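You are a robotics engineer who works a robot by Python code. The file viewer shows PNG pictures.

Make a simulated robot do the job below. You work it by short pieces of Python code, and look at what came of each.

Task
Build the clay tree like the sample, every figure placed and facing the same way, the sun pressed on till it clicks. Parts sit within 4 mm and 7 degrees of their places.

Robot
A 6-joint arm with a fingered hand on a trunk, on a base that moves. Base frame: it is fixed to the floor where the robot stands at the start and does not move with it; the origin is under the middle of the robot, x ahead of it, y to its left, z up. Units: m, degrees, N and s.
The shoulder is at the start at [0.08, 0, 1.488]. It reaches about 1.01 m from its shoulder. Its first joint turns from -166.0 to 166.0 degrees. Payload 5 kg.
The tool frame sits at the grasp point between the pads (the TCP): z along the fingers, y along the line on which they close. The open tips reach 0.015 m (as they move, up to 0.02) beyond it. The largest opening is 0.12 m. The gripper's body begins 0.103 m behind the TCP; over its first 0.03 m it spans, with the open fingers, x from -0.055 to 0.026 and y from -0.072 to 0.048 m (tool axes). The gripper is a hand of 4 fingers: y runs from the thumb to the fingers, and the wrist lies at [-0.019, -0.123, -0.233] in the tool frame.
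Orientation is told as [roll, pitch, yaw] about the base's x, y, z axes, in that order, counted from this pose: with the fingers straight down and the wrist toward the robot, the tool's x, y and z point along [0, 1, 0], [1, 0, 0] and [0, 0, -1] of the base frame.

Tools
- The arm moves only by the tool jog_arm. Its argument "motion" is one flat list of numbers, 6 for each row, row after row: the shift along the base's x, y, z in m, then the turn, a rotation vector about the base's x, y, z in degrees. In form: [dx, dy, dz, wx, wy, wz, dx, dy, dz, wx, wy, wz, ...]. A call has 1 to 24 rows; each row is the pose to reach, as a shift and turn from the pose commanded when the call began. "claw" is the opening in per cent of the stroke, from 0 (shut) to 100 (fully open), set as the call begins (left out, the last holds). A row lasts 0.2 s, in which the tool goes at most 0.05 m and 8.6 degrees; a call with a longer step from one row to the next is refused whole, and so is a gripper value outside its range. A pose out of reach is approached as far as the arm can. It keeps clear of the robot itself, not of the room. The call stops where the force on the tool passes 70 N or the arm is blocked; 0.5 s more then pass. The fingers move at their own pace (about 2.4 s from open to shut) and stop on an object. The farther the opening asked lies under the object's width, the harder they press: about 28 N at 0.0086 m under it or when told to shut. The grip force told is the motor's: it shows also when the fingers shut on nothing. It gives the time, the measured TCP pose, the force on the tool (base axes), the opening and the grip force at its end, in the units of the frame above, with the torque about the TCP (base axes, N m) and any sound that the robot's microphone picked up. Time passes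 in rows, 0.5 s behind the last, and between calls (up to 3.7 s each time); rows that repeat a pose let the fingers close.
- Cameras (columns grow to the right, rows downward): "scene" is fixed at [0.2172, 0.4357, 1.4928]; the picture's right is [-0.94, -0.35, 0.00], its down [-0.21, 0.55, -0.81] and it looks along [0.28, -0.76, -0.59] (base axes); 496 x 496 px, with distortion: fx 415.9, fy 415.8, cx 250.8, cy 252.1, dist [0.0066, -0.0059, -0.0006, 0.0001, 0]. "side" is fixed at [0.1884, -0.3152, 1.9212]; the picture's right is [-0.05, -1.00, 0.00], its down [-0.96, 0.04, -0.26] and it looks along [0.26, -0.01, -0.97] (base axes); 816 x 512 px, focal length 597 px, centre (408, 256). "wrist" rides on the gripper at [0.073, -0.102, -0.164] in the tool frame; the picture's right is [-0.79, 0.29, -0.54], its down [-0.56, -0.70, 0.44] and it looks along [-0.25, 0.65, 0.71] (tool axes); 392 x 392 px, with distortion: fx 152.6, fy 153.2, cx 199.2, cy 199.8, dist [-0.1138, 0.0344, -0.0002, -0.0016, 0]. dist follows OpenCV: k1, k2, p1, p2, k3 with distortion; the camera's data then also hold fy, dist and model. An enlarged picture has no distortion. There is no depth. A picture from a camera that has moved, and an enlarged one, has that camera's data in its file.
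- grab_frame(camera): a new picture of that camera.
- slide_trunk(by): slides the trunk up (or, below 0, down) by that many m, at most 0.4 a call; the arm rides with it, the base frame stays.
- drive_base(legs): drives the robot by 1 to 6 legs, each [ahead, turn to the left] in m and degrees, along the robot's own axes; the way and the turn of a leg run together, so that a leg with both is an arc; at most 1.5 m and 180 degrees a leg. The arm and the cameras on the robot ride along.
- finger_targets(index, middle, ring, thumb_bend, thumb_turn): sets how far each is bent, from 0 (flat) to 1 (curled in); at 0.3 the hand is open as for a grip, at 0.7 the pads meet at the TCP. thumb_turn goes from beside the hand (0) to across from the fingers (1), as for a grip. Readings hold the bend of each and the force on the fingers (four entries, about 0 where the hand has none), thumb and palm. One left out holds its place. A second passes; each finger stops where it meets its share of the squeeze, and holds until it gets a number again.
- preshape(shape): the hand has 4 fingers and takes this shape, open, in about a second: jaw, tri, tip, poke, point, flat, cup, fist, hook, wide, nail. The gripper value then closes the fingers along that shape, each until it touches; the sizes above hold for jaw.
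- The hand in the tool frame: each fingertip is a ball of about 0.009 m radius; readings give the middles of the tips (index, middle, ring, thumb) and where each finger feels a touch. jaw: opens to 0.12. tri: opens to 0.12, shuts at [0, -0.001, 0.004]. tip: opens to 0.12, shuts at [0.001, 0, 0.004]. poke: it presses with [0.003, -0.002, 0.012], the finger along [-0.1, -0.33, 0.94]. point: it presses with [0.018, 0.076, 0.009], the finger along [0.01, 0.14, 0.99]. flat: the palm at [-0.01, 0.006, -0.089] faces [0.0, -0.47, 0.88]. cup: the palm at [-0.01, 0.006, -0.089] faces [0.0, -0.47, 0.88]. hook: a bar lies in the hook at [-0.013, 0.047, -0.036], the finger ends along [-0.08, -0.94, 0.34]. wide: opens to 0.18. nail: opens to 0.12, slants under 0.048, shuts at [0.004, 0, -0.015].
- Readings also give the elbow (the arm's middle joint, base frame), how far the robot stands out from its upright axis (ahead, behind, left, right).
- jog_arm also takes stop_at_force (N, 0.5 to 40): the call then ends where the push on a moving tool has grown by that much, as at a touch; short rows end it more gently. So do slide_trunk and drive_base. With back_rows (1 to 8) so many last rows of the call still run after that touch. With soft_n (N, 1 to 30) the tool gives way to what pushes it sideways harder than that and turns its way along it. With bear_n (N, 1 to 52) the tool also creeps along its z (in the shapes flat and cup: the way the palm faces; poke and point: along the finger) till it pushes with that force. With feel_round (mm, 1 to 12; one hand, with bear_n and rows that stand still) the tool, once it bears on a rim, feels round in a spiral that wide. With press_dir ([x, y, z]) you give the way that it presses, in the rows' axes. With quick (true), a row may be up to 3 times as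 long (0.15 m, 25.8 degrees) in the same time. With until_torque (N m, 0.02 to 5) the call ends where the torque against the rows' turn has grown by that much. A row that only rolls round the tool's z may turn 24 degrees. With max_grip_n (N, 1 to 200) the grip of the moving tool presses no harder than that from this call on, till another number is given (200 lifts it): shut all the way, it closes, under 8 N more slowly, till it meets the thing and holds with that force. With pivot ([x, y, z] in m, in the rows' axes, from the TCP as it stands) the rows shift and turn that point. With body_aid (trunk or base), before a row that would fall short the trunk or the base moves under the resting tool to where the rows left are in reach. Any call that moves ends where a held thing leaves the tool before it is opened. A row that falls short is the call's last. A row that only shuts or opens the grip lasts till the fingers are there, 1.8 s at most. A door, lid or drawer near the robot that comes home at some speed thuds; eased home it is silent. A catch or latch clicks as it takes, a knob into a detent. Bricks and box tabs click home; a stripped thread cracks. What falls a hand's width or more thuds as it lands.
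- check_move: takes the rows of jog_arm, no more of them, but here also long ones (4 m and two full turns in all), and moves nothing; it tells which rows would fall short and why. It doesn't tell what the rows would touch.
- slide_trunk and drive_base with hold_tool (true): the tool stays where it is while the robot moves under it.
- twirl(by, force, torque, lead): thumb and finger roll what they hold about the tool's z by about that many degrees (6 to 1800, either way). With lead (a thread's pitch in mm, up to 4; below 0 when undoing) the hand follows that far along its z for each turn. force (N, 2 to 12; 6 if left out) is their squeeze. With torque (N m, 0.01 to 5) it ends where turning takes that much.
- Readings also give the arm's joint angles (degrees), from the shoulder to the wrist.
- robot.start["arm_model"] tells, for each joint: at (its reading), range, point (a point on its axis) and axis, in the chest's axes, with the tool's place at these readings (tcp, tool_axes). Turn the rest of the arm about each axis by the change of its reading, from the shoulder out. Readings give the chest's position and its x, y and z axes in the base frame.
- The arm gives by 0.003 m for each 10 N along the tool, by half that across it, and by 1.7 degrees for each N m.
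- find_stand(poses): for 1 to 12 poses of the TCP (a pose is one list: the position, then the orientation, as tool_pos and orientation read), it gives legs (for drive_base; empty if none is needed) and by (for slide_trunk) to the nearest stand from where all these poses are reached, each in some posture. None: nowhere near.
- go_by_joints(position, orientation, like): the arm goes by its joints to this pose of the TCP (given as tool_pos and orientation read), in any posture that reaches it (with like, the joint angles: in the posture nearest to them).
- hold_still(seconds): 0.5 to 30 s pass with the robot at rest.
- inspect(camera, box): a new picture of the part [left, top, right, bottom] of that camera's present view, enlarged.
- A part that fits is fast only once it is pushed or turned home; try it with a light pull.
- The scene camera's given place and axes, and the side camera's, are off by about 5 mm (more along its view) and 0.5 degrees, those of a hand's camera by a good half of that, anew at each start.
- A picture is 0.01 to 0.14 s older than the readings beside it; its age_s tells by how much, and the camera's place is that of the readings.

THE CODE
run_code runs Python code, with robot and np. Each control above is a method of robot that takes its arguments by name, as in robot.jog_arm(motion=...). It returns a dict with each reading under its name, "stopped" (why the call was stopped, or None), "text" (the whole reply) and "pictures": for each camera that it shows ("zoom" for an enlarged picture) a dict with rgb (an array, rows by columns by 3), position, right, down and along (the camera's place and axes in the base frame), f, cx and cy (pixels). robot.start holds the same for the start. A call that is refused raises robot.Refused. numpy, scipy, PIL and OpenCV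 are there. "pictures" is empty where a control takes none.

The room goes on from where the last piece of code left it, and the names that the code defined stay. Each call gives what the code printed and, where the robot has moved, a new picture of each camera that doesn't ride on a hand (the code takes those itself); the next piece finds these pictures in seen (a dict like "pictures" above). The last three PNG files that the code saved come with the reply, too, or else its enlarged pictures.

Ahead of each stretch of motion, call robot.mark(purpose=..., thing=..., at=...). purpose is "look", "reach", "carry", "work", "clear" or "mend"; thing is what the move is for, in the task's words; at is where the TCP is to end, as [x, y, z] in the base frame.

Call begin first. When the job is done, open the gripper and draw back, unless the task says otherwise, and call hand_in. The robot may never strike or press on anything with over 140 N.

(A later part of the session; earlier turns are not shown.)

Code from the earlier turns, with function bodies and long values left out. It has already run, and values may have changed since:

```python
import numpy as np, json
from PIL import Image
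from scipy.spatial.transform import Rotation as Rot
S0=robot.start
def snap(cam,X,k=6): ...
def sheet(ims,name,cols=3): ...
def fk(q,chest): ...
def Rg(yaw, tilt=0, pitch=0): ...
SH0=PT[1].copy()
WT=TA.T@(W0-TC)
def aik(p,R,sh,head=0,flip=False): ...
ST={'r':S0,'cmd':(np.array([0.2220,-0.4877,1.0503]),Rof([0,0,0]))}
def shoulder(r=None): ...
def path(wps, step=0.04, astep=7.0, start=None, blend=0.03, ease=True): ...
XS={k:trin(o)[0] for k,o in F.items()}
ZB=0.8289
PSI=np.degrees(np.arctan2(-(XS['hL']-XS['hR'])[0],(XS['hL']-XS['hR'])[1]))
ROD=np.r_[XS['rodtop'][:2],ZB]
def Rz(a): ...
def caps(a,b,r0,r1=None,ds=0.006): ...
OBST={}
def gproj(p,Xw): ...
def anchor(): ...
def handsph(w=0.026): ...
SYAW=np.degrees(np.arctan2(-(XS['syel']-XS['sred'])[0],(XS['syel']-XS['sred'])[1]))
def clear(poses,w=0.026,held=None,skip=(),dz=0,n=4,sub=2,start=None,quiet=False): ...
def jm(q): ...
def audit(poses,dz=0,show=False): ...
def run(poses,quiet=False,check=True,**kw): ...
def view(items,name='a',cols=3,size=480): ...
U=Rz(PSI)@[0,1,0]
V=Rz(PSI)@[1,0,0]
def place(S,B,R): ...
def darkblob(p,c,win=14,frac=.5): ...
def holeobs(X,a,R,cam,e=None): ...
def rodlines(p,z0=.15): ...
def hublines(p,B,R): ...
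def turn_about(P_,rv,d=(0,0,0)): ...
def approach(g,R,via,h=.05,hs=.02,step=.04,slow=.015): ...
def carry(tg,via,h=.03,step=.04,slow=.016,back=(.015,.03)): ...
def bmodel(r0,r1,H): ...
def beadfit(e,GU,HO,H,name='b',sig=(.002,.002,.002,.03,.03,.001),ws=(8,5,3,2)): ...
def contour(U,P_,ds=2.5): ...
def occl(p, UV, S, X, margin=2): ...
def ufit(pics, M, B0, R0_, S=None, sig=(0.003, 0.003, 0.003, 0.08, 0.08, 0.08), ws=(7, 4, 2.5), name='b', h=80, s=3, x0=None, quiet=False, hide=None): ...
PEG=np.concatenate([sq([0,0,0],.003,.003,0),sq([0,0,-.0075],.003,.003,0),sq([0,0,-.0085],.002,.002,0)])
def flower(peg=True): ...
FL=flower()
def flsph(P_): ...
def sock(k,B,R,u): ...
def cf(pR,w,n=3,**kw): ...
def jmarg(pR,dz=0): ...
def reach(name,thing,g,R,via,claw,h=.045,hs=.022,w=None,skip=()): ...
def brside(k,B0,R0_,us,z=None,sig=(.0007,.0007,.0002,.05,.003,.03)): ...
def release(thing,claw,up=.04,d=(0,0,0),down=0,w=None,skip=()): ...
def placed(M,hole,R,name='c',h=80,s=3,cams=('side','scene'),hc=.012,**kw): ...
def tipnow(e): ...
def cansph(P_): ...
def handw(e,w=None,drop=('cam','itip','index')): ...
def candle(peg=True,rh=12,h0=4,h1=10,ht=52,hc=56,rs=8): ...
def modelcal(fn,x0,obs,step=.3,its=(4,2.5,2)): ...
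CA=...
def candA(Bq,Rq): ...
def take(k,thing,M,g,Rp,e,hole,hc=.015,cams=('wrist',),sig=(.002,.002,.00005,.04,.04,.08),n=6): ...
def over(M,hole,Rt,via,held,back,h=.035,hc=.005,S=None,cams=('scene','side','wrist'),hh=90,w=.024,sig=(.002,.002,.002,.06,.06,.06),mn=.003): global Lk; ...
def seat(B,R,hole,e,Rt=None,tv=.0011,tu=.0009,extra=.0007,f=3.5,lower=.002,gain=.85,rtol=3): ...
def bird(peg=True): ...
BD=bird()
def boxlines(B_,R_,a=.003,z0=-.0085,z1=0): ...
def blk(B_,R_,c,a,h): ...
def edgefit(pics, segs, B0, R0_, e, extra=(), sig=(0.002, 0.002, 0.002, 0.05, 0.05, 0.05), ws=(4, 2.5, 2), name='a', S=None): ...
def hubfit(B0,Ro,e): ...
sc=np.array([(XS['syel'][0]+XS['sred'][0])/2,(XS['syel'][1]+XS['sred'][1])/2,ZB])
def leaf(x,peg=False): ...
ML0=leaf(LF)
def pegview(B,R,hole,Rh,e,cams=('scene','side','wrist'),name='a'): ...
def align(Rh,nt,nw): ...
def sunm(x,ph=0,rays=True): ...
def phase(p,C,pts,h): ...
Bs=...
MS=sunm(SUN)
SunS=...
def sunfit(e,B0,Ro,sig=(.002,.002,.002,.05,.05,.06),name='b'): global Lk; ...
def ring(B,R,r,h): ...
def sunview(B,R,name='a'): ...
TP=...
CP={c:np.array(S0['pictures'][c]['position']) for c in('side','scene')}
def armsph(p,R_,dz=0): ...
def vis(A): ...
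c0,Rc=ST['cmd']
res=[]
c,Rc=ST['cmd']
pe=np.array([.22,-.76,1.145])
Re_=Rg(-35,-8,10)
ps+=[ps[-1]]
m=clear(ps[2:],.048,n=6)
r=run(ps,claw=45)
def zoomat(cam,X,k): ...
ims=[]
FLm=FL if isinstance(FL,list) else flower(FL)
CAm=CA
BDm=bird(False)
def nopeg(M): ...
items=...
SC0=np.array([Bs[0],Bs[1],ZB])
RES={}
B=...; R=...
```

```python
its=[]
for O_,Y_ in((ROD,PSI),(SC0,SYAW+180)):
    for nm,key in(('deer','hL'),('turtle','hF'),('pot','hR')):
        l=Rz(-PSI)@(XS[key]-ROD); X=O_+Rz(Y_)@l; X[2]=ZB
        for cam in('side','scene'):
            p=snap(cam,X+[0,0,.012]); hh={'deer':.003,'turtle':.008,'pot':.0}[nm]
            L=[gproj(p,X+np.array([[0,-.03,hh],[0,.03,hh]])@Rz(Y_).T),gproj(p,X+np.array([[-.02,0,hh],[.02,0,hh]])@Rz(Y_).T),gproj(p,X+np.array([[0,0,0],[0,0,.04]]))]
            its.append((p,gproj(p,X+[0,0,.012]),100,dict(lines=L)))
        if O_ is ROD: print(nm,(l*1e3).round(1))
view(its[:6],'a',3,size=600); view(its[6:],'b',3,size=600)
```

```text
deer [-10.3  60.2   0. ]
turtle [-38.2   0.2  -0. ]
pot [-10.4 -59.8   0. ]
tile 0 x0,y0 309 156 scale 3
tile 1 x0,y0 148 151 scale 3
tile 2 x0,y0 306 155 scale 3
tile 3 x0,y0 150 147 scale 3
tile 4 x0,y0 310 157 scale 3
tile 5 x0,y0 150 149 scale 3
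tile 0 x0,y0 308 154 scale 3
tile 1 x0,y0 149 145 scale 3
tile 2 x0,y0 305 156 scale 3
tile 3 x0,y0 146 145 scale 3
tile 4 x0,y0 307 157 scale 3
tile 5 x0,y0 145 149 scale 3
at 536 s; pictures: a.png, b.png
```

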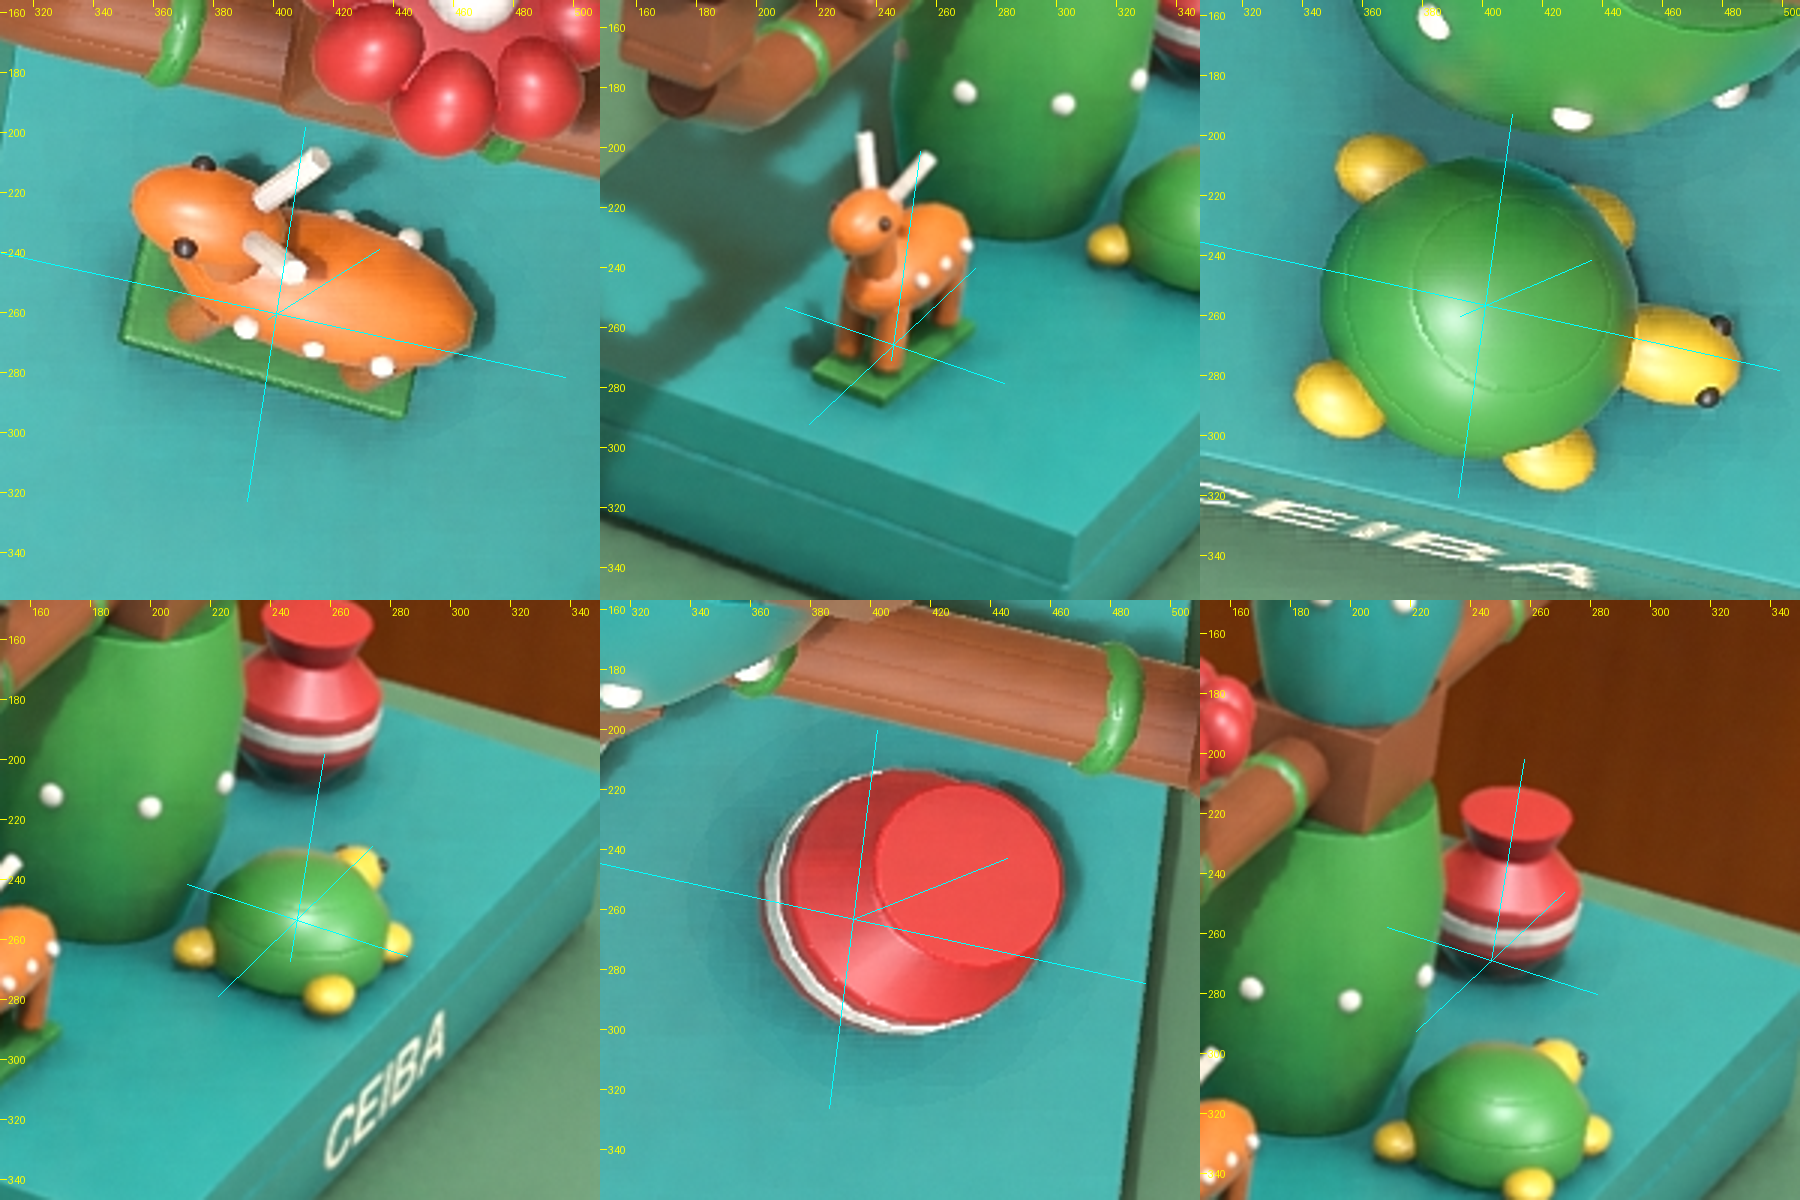

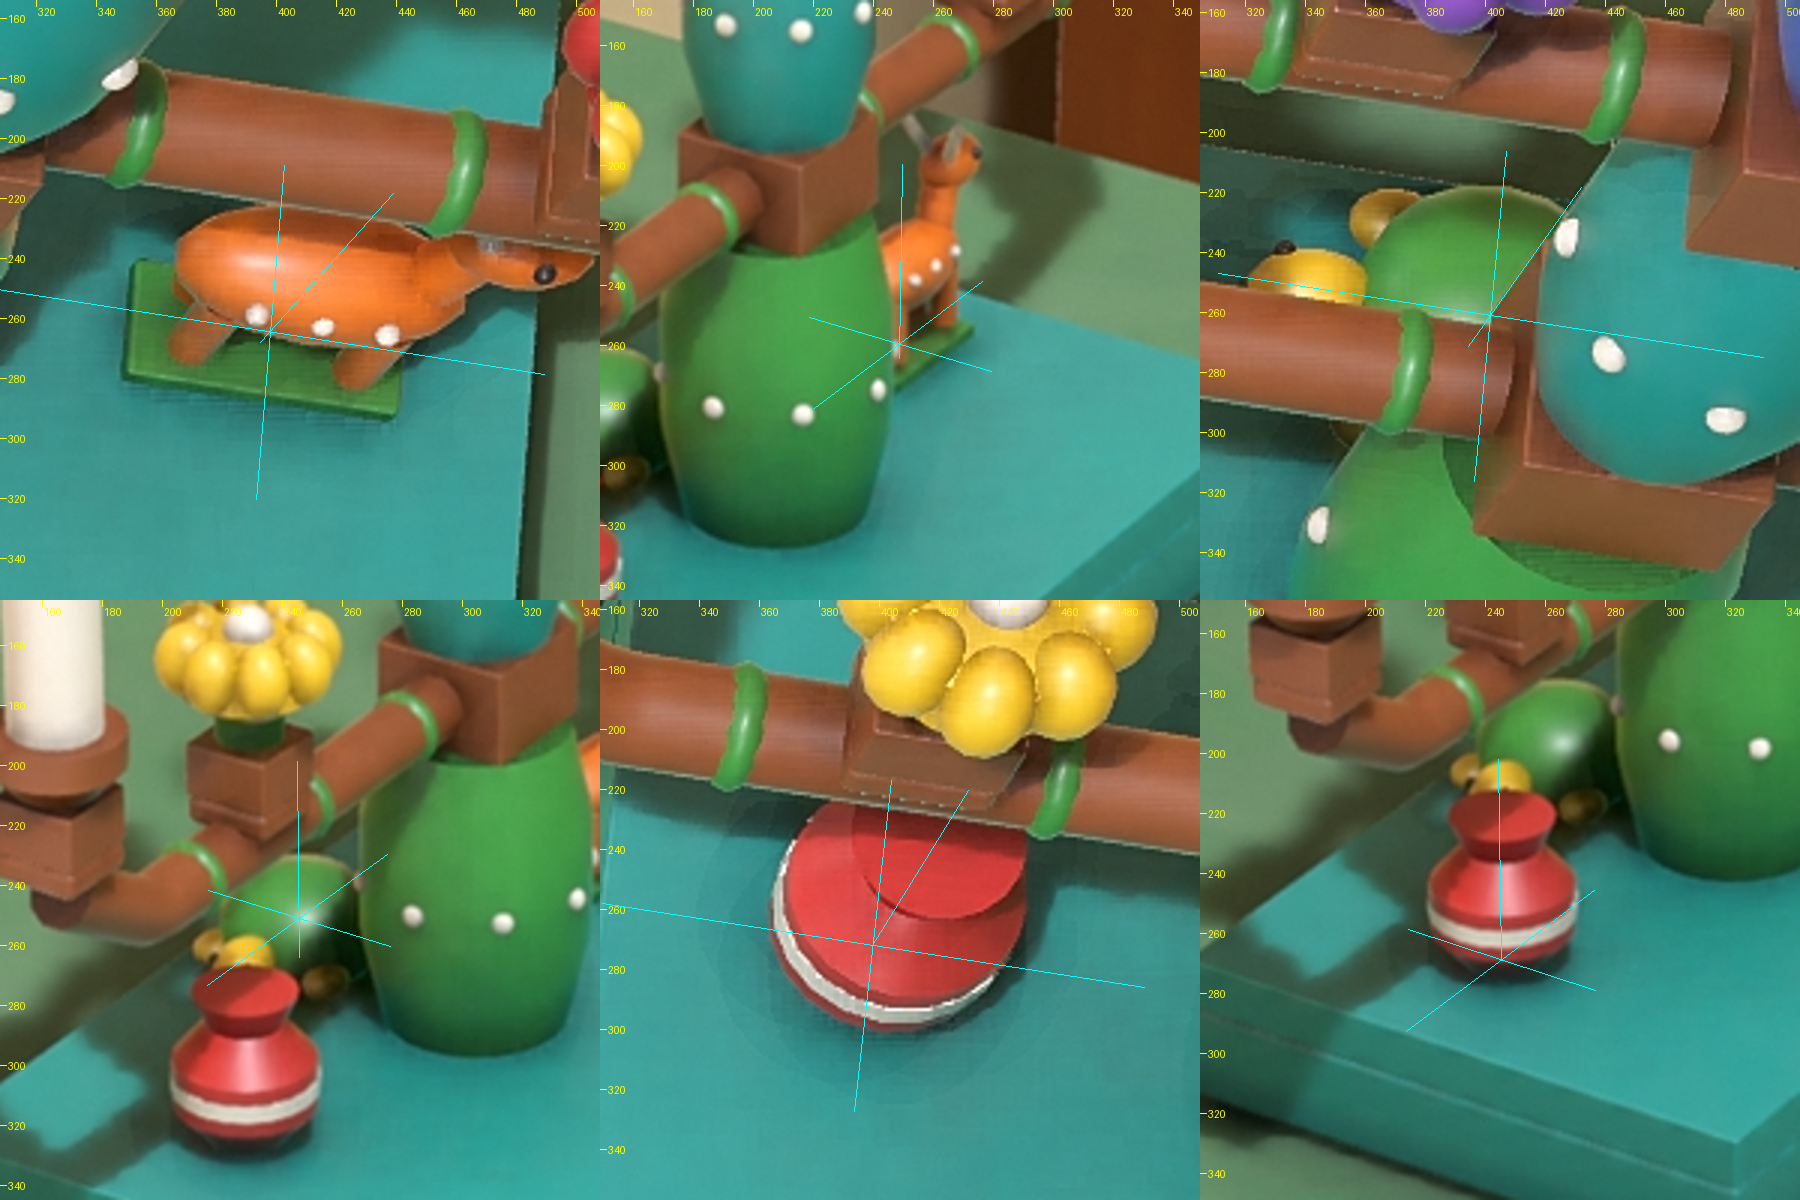

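Request:
hand_in()

```text
Handed in.
```

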